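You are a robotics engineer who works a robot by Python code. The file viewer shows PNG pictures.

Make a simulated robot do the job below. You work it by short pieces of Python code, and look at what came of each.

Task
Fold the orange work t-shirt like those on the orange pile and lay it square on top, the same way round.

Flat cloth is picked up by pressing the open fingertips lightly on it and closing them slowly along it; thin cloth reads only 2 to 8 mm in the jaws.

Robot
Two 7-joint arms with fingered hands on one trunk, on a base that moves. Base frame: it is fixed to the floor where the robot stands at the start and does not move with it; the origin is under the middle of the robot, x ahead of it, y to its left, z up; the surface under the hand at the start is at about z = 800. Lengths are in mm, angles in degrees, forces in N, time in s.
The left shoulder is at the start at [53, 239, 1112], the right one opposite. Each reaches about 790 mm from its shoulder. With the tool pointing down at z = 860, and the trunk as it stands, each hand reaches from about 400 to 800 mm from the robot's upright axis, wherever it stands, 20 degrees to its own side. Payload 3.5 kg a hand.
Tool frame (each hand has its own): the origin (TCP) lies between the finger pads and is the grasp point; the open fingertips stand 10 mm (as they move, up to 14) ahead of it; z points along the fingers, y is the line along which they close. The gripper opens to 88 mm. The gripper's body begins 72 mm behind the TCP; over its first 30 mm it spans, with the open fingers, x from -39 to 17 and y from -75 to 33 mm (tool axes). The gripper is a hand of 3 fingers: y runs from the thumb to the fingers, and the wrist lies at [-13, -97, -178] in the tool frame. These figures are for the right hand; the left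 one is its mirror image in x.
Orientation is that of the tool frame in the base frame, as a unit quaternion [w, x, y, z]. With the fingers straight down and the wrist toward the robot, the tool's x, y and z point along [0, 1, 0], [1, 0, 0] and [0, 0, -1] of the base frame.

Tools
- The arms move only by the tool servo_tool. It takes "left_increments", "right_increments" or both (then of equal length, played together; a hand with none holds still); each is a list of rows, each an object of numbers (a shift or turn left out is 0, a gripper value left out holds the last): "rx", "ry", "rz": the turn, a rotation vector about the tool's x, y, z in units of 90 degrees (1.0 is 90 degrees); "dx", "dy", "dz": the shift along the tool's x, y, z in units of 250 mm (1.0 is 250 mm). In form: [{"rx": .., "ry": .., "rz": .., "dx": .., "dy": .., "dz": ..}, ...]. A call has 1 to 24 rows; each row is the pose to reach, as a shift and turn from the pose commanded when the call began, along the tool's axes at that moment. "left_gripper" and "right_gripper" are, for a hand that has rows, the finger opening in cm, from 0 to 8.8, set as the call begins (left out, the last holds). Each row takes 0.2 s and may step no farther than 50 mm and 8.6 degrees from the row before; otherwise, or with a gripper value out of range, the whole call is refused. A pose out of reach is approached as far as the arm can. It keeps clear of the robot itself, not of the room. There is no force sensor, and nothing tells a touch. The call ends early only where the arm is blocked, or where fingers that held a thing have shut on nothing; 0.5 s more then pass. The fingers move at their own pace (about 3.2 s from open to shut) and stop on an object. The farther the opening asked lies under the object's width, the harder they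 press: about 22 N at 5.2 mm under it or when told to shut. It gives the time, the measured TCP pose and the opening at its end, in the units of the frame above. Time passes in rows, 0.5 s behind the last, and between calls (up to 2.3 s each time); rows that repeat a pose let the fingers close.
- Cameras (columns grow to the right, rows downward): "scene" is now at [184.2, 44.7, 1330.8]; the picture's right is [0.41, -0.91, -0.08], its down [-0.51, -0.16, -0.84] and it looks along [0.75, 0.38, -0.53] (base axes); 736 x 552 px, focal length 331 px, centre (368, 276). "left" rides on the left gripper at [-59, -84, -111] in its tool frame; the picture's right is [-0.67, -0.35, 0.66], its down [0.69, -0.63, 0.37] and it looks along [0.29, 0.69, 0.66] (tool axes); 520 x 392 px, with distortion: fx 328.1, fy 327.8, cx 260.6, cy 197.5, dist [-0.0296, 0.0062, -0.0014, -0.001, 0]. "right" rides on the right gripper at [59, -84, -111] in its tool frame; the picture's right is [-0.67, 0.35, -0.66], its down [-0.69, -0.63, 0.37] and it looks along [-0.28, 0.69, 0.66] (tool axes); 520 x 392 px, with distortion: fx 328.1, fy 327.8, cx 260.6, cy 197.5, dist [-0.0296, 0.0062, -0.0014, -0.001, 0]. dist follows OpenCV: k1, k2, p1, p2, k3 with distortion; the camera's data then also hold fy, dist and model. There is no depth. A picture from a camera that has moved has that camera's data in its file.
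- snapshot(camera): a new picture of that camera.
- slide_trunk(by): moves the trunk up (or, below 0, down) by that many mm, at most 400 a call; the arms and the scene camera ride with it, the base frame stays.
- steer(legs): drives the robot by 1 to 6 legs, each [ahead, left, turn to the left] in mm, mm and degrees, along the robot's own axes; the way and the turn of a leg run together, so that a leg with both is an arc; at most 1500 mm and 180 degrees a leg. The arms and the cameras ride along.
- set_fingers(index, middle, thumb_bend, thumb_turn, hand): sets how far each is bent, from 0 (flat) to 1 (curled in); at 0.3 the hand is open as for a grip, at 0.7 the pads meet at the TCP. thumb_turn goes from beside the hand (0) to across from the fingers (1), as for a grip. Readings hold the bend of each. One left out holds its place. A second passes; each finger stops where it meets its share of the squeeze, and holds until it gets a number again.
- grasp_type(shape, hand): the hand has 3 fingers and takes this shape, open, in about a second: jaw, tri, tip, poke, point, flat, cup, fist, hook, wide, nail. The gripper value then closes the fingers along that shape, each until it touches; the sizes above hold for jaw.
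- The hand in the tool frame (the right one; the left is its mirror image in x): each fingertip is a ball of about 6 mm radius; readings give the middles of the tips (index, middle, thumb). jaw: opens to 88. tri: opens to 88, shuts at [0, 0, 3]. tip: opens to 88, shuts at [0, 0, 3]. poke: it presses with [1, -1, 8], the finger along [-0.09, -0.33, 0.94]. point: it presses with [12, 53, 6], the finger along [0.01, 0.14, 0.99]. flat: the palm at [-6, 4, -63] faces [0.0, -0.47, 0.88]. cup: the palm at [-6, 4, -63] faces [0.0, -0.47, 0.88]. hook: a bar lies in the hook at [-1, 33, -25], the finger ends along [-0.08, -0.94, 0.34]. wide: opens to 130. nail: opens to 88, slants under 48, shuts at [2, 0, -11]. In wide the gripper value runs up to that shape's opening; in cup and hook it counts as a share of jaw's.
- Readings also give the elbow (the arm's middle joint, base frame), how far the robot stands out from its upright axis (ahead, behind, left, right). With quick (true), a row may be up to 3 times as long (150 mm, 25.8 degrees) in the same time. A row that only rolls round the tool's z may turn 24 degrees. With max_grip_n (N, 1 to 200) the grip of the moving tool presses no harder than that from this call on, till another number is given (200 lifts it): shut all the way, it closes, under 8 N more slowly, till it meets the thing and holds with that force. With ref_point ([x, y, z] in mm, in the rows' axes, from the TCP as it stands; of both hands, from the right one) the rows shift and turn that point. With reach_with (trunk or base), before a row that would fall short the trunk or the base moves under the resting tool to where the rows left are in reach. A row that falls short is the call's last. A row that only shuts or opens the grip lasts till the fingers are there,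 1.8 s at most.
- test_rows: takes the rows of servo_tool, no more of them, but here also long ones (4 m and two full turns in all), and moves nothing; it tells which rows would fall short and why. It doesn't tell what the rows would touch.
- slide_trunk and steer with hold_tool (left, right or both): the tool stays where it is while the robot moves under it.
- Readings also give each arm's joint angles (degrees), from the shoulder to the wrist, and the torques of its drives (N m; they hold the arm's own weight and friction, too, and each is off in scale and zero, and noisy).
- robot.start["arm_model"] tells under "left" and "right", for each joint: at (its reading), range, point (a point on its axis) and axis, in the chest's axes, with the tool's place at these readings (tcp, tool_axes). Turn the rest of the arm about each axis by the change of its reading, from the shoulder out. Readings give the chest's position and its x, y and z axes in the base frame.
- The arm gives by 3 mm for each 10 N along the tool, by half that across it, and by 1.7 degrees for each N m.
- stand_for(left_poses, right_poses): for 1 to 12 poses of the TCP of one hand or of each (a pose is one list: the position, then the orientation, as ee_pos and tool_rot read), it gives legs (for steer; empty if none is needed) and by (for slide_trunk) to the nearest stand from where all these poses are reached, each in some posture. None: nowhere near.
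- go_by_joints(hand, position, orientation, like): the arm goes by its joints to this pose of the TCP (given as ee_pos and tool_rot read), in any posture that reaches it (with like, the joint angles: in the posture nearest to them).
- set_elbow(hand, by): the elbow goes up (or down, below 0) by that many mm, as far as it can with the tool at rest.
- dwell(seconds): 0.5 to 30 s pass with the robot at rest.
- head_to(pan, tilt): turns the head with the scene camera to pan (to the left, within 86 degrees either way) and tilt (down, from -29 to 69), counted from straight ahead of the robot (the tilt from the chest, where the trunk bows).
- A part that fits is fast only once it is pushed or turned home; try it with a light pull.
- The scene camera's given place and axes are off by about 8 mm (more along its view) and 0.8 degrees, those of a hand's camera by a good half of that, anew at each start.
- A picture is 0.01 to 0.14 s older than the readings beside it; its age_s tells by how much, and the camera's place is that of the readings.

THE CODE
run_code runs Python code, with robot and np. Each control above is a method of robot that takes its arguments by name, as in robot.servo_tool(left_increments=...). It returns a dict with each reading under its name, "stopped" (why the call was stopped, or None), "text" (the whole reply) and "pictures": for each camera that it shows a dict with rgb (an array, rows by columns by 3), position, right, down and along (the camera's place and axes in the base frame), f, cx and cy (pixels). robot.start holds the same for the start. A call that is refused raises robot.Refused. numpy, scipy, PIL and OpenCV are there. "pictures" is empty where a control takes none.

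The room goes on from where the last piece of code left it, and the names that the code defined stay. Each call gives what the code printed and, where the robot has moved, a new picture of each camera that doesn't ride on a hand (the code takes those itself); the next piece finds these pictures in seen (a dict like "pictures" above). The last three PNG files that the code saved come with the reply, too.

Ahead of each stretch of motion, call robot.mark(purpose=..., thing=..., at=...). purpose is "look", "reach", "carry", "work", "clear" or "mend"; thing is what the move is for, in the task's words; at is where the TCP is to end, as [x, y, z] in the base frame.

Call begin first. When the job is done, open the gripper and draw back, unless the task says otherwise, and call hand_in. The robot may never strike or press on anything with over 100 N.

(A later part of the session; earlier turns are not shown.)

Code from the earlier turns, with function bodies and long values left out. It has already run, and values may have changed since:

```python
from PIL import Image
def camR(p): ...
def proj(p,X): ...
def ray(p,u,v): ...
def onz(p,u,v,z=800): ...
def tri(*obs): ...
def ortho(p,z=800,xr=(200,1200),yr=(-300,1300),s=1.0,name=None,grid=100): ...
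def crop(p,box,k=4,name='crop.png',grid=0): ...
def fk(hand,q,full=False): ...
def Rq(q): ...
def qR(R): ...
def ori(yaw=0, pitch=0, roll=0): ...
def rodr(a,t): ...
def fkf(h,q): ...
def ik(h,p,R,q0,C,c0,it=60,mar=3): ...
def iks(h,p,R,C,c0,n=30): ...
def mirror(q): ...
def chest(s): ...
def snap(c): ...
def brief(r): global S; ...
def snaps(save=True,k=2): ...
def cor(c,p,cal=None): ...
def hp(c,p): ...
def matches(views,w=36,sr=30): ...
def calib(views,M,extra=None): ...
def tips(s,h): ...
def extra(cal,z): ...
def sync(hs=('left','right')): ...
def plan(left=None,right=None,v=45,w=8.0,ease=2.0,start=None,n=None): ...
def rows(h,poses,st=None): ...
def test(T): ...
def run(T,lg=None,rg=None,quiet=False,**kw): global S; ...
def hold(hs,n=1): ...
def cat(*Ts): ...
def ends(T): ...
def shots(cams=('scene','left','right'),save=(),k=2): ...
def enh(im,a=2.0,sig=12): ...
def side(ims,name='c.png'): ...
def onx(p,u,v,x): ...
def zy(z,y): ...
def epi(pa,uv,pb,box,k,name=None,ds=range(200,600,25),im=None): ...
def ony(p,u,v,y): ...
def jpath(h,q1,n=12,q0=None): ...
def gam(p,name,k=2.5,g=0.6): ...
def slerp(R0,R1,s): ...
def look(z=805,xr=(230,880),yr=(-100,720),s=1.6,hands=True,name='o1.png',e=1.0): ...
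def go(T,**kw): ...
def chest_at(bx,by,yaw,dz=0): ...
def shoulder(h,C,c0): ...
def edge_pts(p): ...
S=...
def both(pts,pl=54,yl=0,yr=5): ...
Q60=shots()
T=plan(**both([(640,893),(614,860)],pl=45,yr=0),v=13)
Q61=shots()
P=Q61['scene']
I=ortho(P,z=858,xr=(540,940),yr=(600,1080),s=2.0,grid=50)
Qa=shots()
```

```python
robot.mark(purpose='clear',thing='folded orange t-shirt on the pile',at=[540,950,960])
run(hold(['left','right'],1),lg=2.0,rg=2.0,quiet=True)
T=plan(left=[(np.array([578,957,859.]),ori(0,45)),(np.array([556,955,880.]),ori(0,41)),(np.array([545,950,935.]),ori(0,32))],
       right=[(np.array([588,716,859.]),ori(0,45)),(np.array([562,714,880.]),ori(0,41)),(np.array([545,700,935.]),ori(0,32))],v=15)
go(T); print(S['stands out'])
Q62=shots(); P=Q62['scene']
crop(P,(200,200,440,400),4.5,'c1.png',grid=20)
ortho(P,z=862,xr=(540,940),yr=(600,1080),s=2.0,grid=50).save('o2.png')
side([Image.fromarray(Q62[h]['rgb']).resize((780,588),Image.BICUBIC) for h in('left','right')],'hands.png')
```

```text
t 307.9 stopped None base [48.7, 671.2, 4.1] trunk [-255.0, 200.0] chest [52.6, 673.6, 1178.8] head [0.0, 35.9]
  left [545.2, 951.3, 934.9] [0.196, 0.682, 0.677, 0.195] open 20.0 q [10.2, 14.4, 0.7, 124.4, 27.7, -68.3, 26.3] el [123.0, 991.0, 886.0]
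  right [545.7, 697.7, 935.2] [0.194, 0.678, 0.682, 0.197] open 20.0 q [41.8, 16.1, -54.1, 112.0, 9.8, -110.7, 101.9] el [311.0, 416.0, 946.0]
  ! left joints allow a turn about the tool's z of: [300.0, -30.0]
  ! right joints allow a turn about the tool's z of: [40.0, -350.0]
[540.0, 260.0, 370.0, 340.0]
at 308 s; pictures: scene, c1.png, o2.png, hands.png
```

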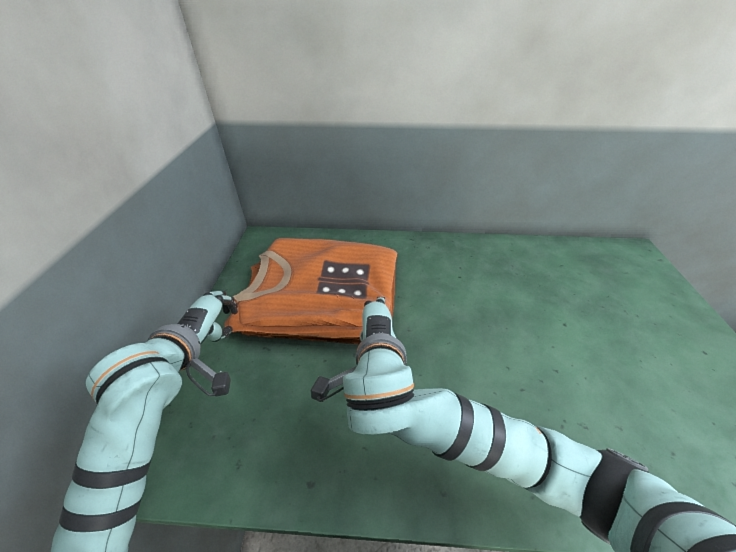

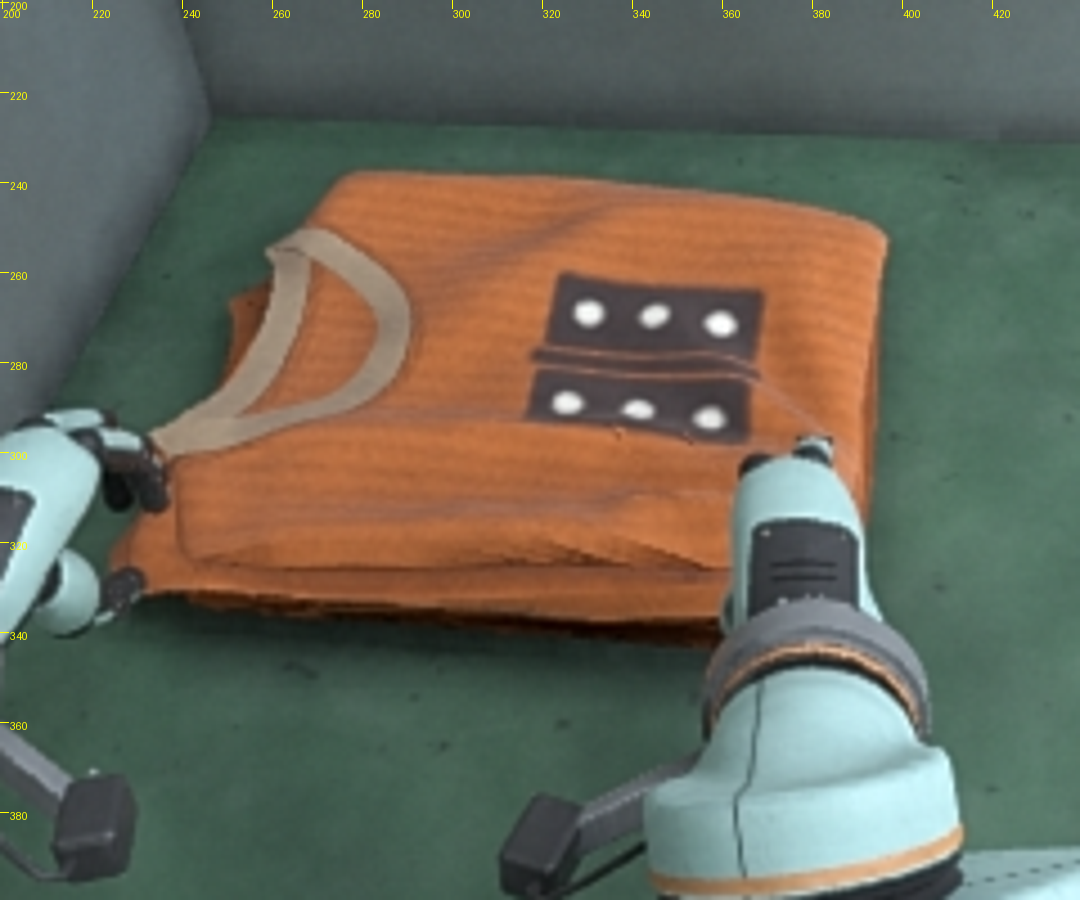

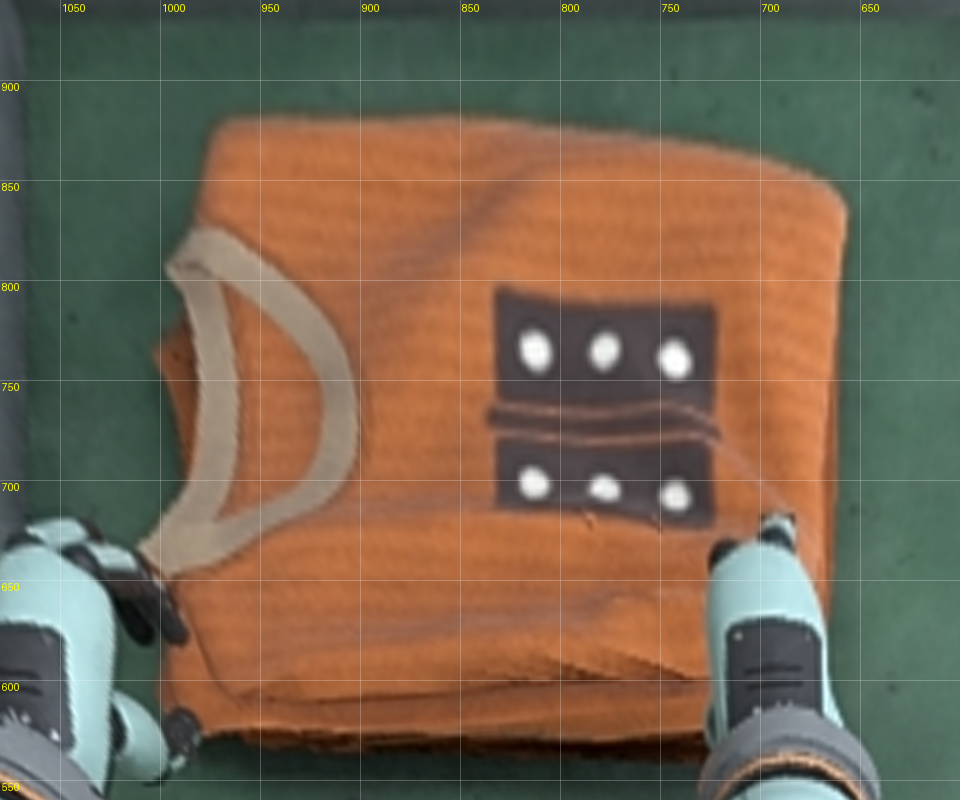

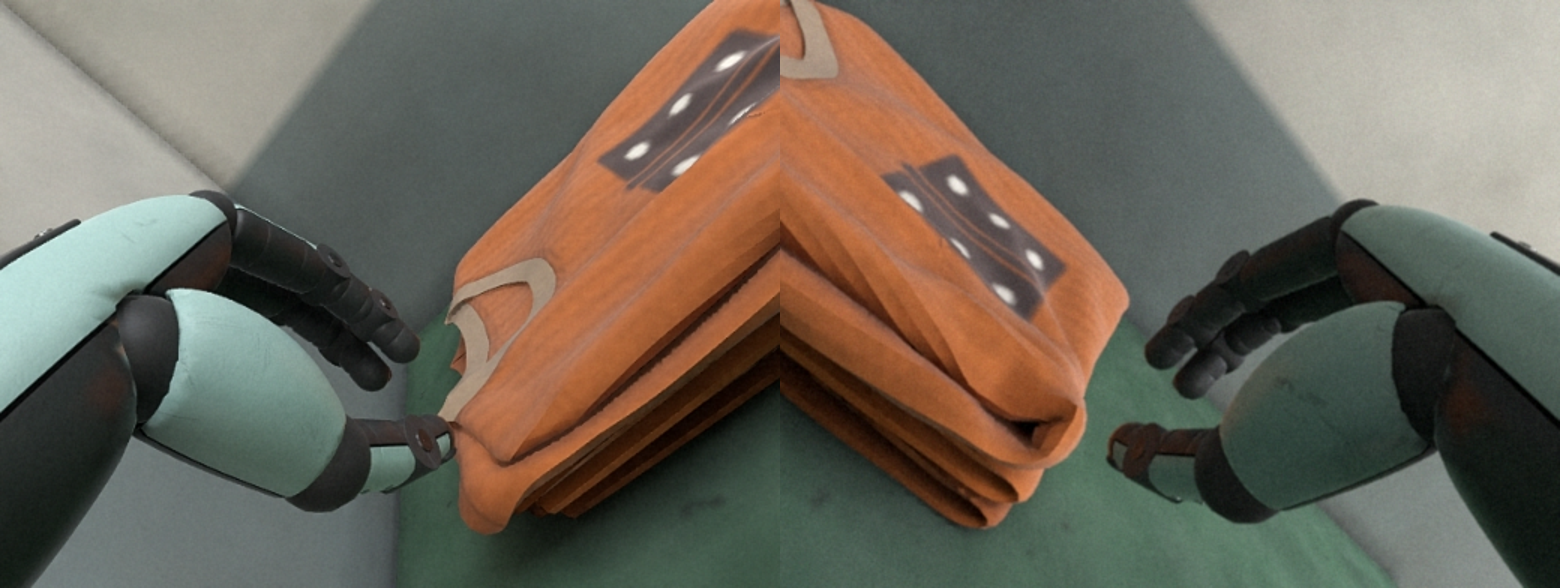

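```python
L=Q62['left'];R_=Q62['right'];P=Q62['scene']
sc=lambda x,y:(200+x/4.5,200+y/4.5)
l=lambda x,y:(x/1.5,y/1.5)
r_=lambda x,y:((x-780)/1.5,y/1.5)
print('dot far-left',tri((P,*sc(589,313)),(L,*l(637,150)),(R_,*r_(958,185))))
print('dot far-mid',tri((P,*sc(654,316)),(L,*l(680,104)),(R_,*r_(998,221))))
print('dot far-right',tri((P,*sc(721,324)),(L,*l(729,61)),(R_,*r_(1035,260))))
print('dot near-left',tri((P,*sc(567,403)),(L,*l(685,165)),(R_,*r_(910,200))))
print('dot near-right',tri((P,*sc(709,418)),(R_,*r_(1004,294))))
print('far fold corner',tri((P,*sc(885,238)),(R_,*r_(1128,300))))
print('collar far tip',tri((P,*sc(267,252)),(L,*l(447,320))))
print('collar near tip',tri((P,*sc(148,434)),(L,*l(440,414))))
print('shoulder near',tri((P,*sc(190,560)),(L,*l(503,463))))
print('hem near corner',tri((P,*sc(110,562)),(L,*l(470,525))))
print('pile collar tip',tri((P,*sc(231,300)),(L,*l(452,366))))
crop(L,(260,130,460,380),4,'c1.png',grid=20); crop(R_,(60,120,260,370),4,'c2.png',grid=20)
```

```text
dot far-left (array([764.96036458, 811.30126671, 861.2960711 ]), [0.6510117075008293, 1.5708129673027293, 1.0647581226487441])
dot far-mid (array([760.446158  , 776.35851414, 864.80592604]), [0.4711267946278313, 1.6934447808464836, 1.3009304376417001])
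dot far-right (array([758.31637199, 741.12722557, 863.50427022]), [0.9137516982711732, 1.912586931034432, 1.5205592183875214])
dot near-left (array([702.08109243, 813.74558837, 857.75568339]), [0.7213800506424526, 1.574164139174, 0.9125473788354539])
dot near-right (array([695.83843453, 741.87859052, 856.68774957]), [0.5618882897079255, 0.5618882897079568])
far fold corner (array([820.01785383, 657.68307256, 873.42395386]), [0.23344593958883628, 0.23344593958882914])
collar far tip (array([811.03011977, 998.34538672, 854.83752969]), [0.39409777650278066, 0.3940977765024136])
collar near tip (array([ 659.36392457, 1003.94679219,  867.6995734 ]), [2.3570450875196505, 2.357045087519623])
shoulder near (array([588.67987574, 965.61803855, 865.21052549]), [3.2030373754067183, 3.2030373754065278])
hem near corner (array([ 604.22835308, 1011.98028404,  840.04369605]), [0.14552544964691966, 0.14552544964683292])
pile collar tip (array([ 805.35421615, 1025.07486218,  823.04333216]), [0.20638357460393197, 0.20638357460416987])
at 308 s; pictures: c1.png, c2.png
```

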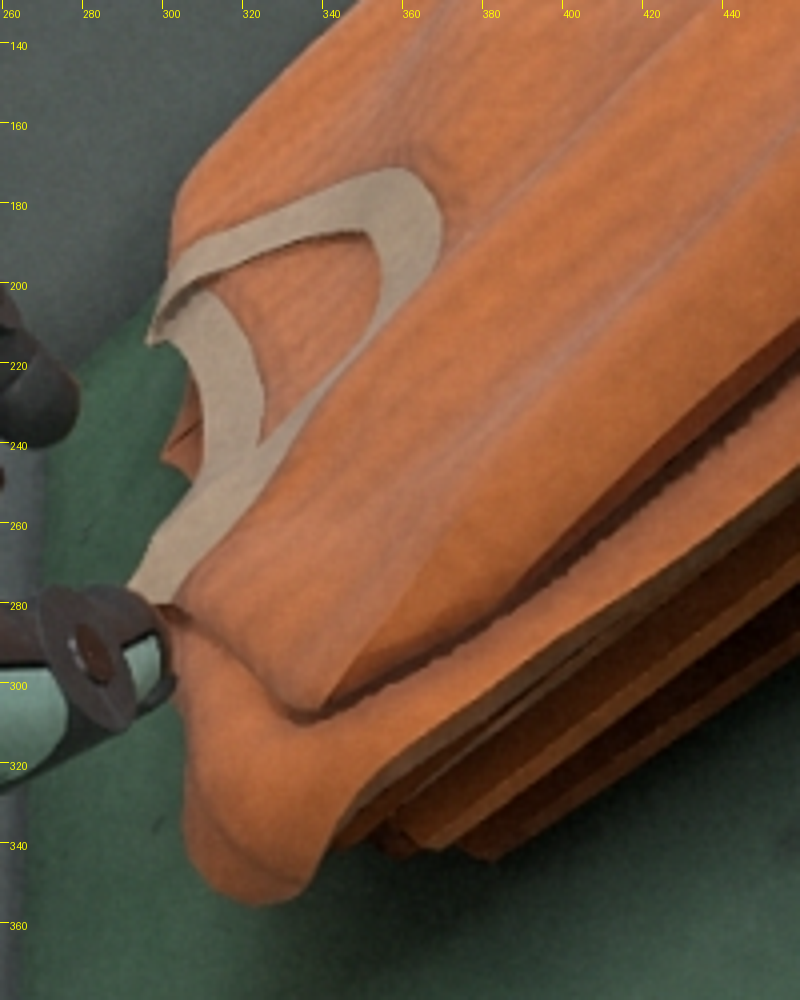

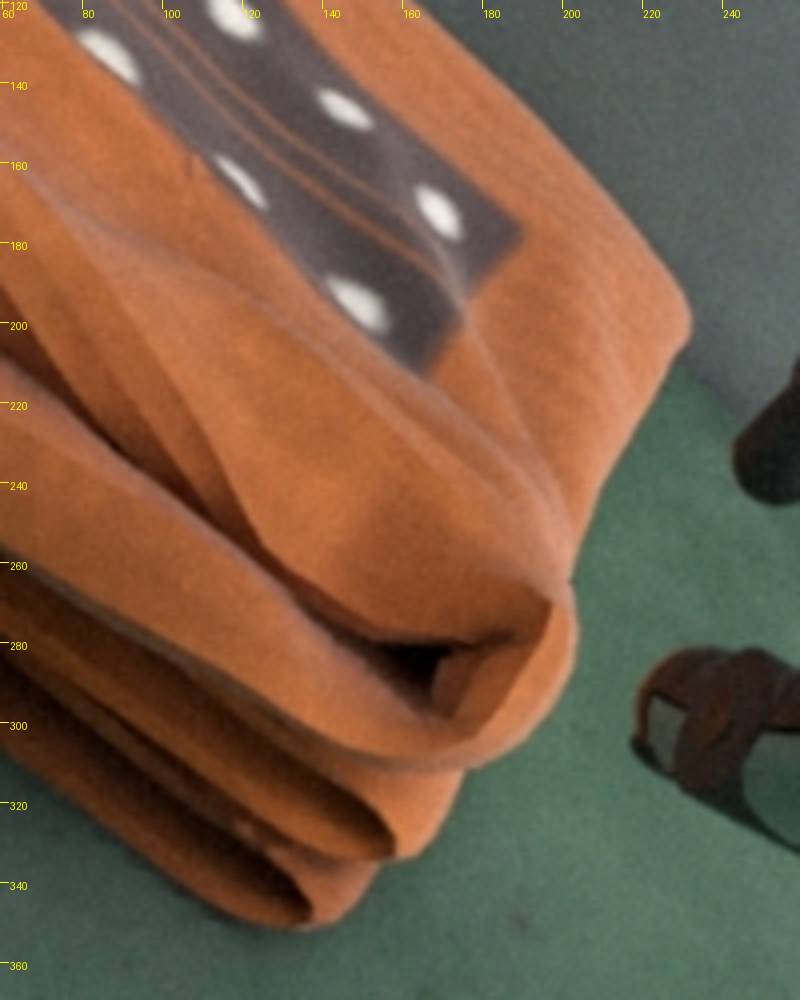

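```python
robot.mark(purpose='clear',thing='folded orange t-shirt on the pile',at=[525,935,1040])
T=plan(left=[(np.array([528,938,1040.]),ori(0,22))],right=[(np.array([515,590,1040.]),ori(0,22))],v=25)
go(T,lg=8.0,rg=8.0); print(S['stands out'])
Q63=shots(); P=Q63['scene']
crop(P,(200,200,440,400),4.5,'c1.png',grid=20)
I=ortho(P,z=860,xr=(540,940),yr=(600,1080),s=2.0,grid=50).convert('RGB')
from PIL import ImageDraw
d=ImageDraw.Draw(I); out=[(597,670),(868,670),(875,960),(868,992),(810,998),(793,1013),(735,1000),(649,1013),(630,994),(596,988),(597,670)]
d.line([((1080-y)*2,(940-x)*2) for x,y in out],fill=(0,255,255),width=1); I.save('o2.png')
side([Image.fromarray(Q63[h]['rgb']).resize((780,588),Image.BICUBIC) for h in('left','right')],'hands.png')
```

```text
t 310.1 stopped None base [48.7, 671.2, 4.1] trunk [-255.0, 200.0] chest [52.7, 673.5, 1178.9] head [0.0, 35.9]
  left [528.2, 938.8, 1040.4] [0.138, 0.696, 0.691, 0.137] open 80.0 q [30.3, 12.8, 7.3, 133.0, 52.3, -119.8, 47.2] el [229.0, 980.0, 920.0]
  right [515.8, 587.6, 1040.4] [0.136, 0.692, 0.696, 0.135] open 80.6 q [37.1, 11.6, -23.2, 135.9, 42.5, -141.1, 86.2] el [296.0, 423.0, 934.0]
  ! left joints allow a turn about the tool's z of: [300.0, -60.0]
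  ! right joints allow a turn about the tool's z of: [40.0, -330.0]
[550.0, 260.0, 350.0, 340.0]
at 310 s; pictures: scene, c1.png, o2.png, hands.png
```

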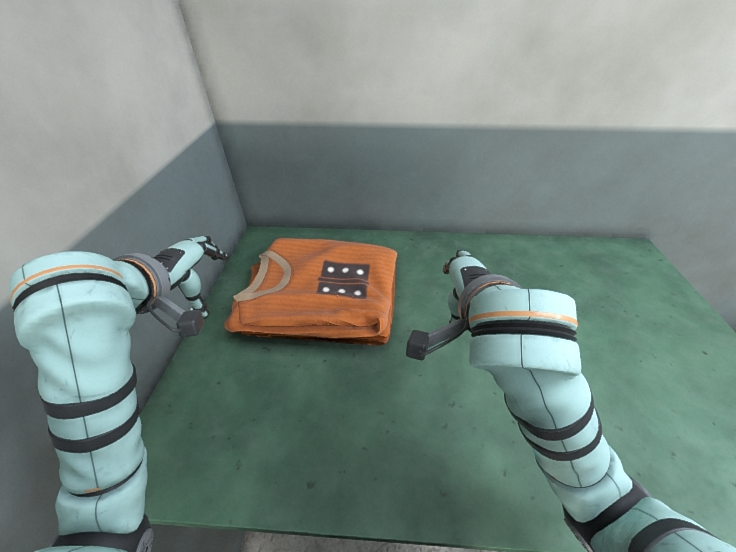

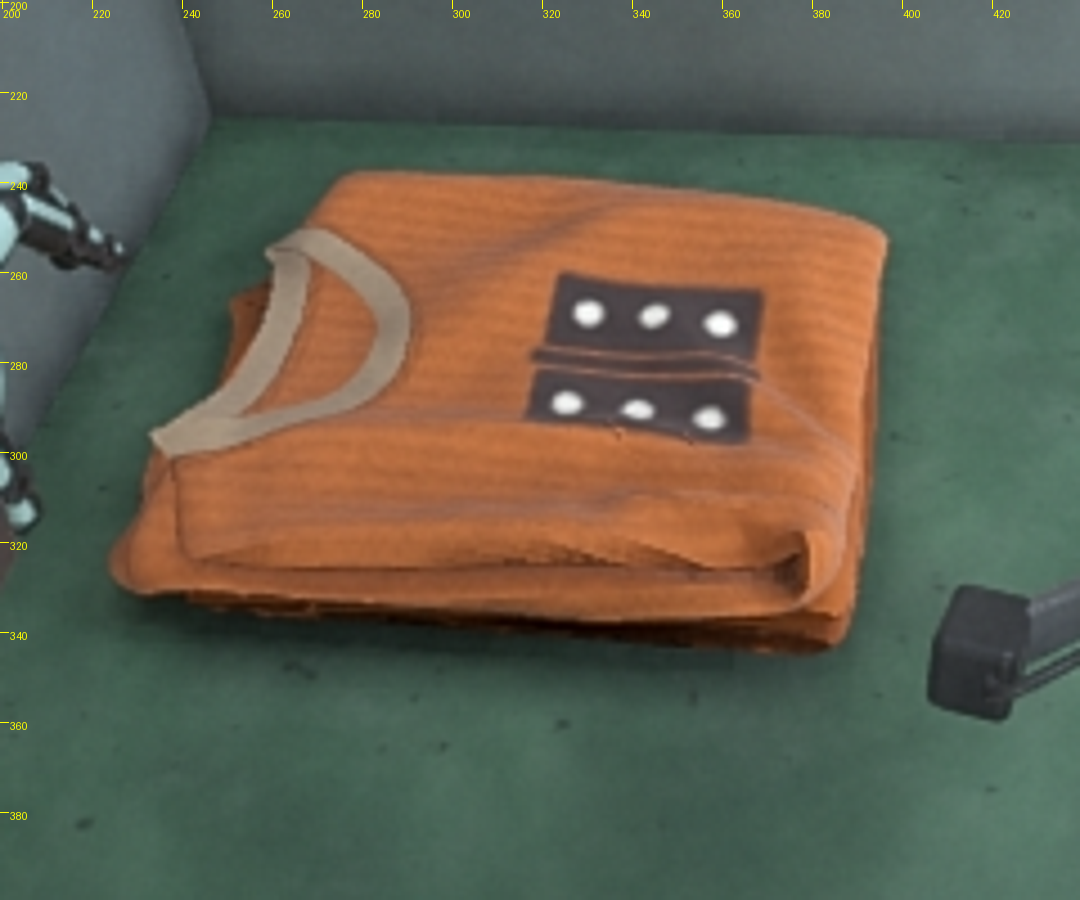

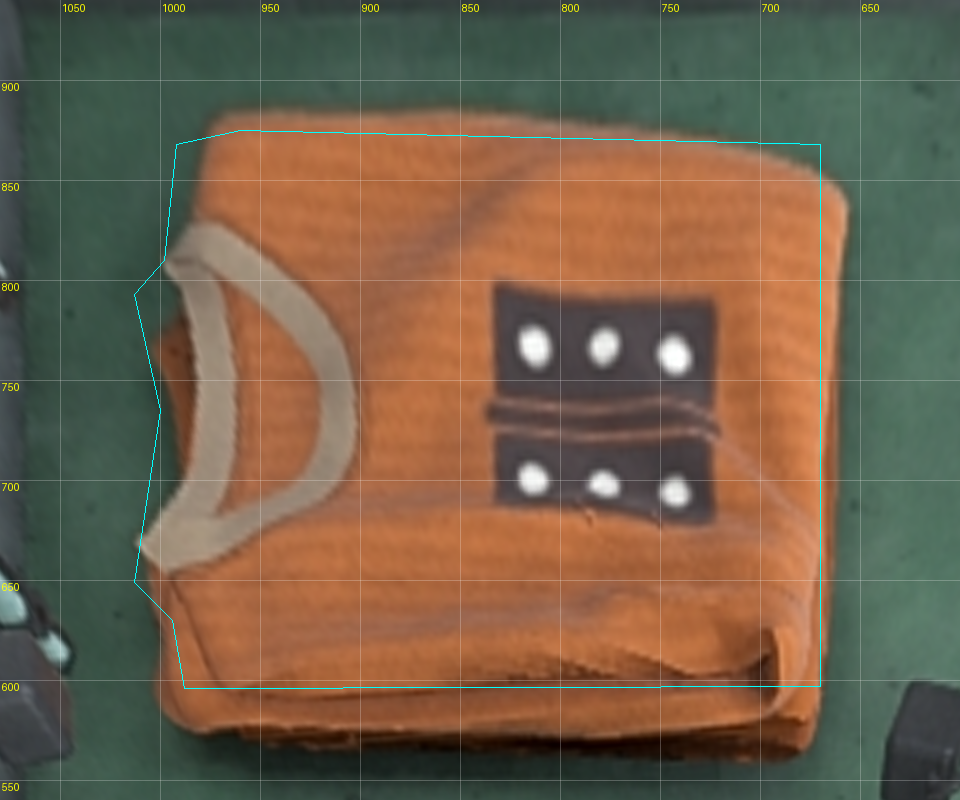

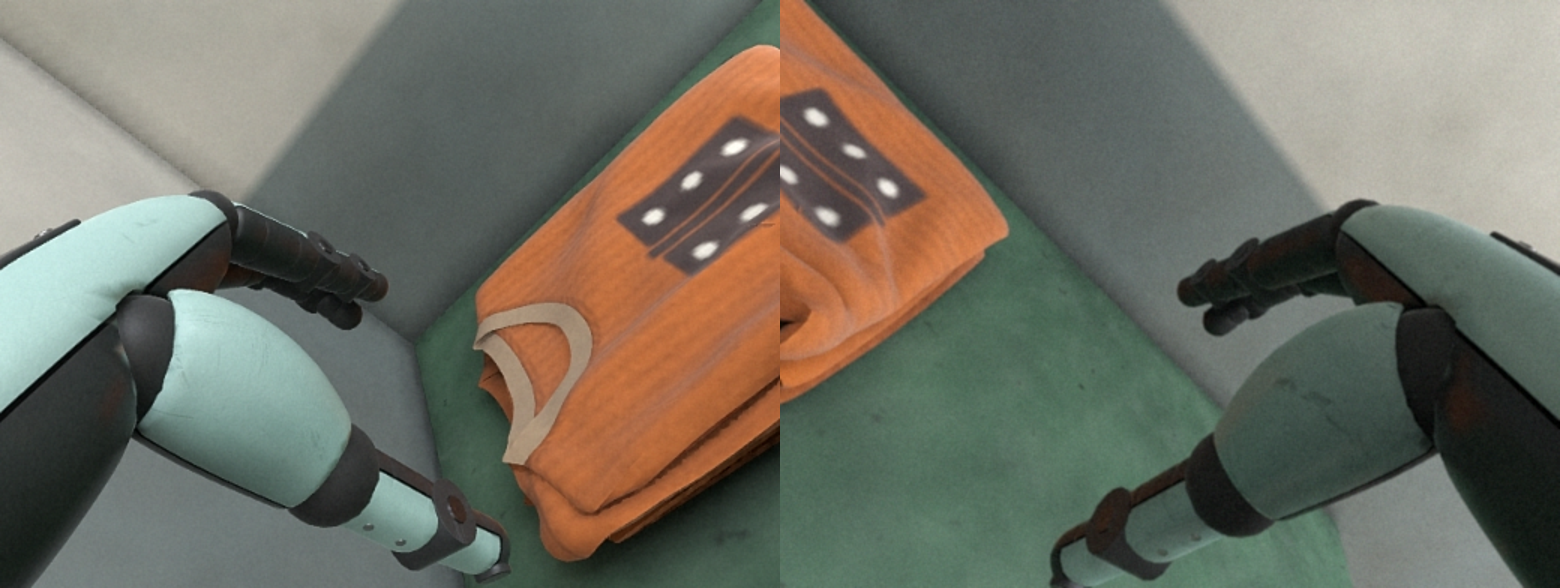

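Request:
hand_in()

```text
Handed in.
```

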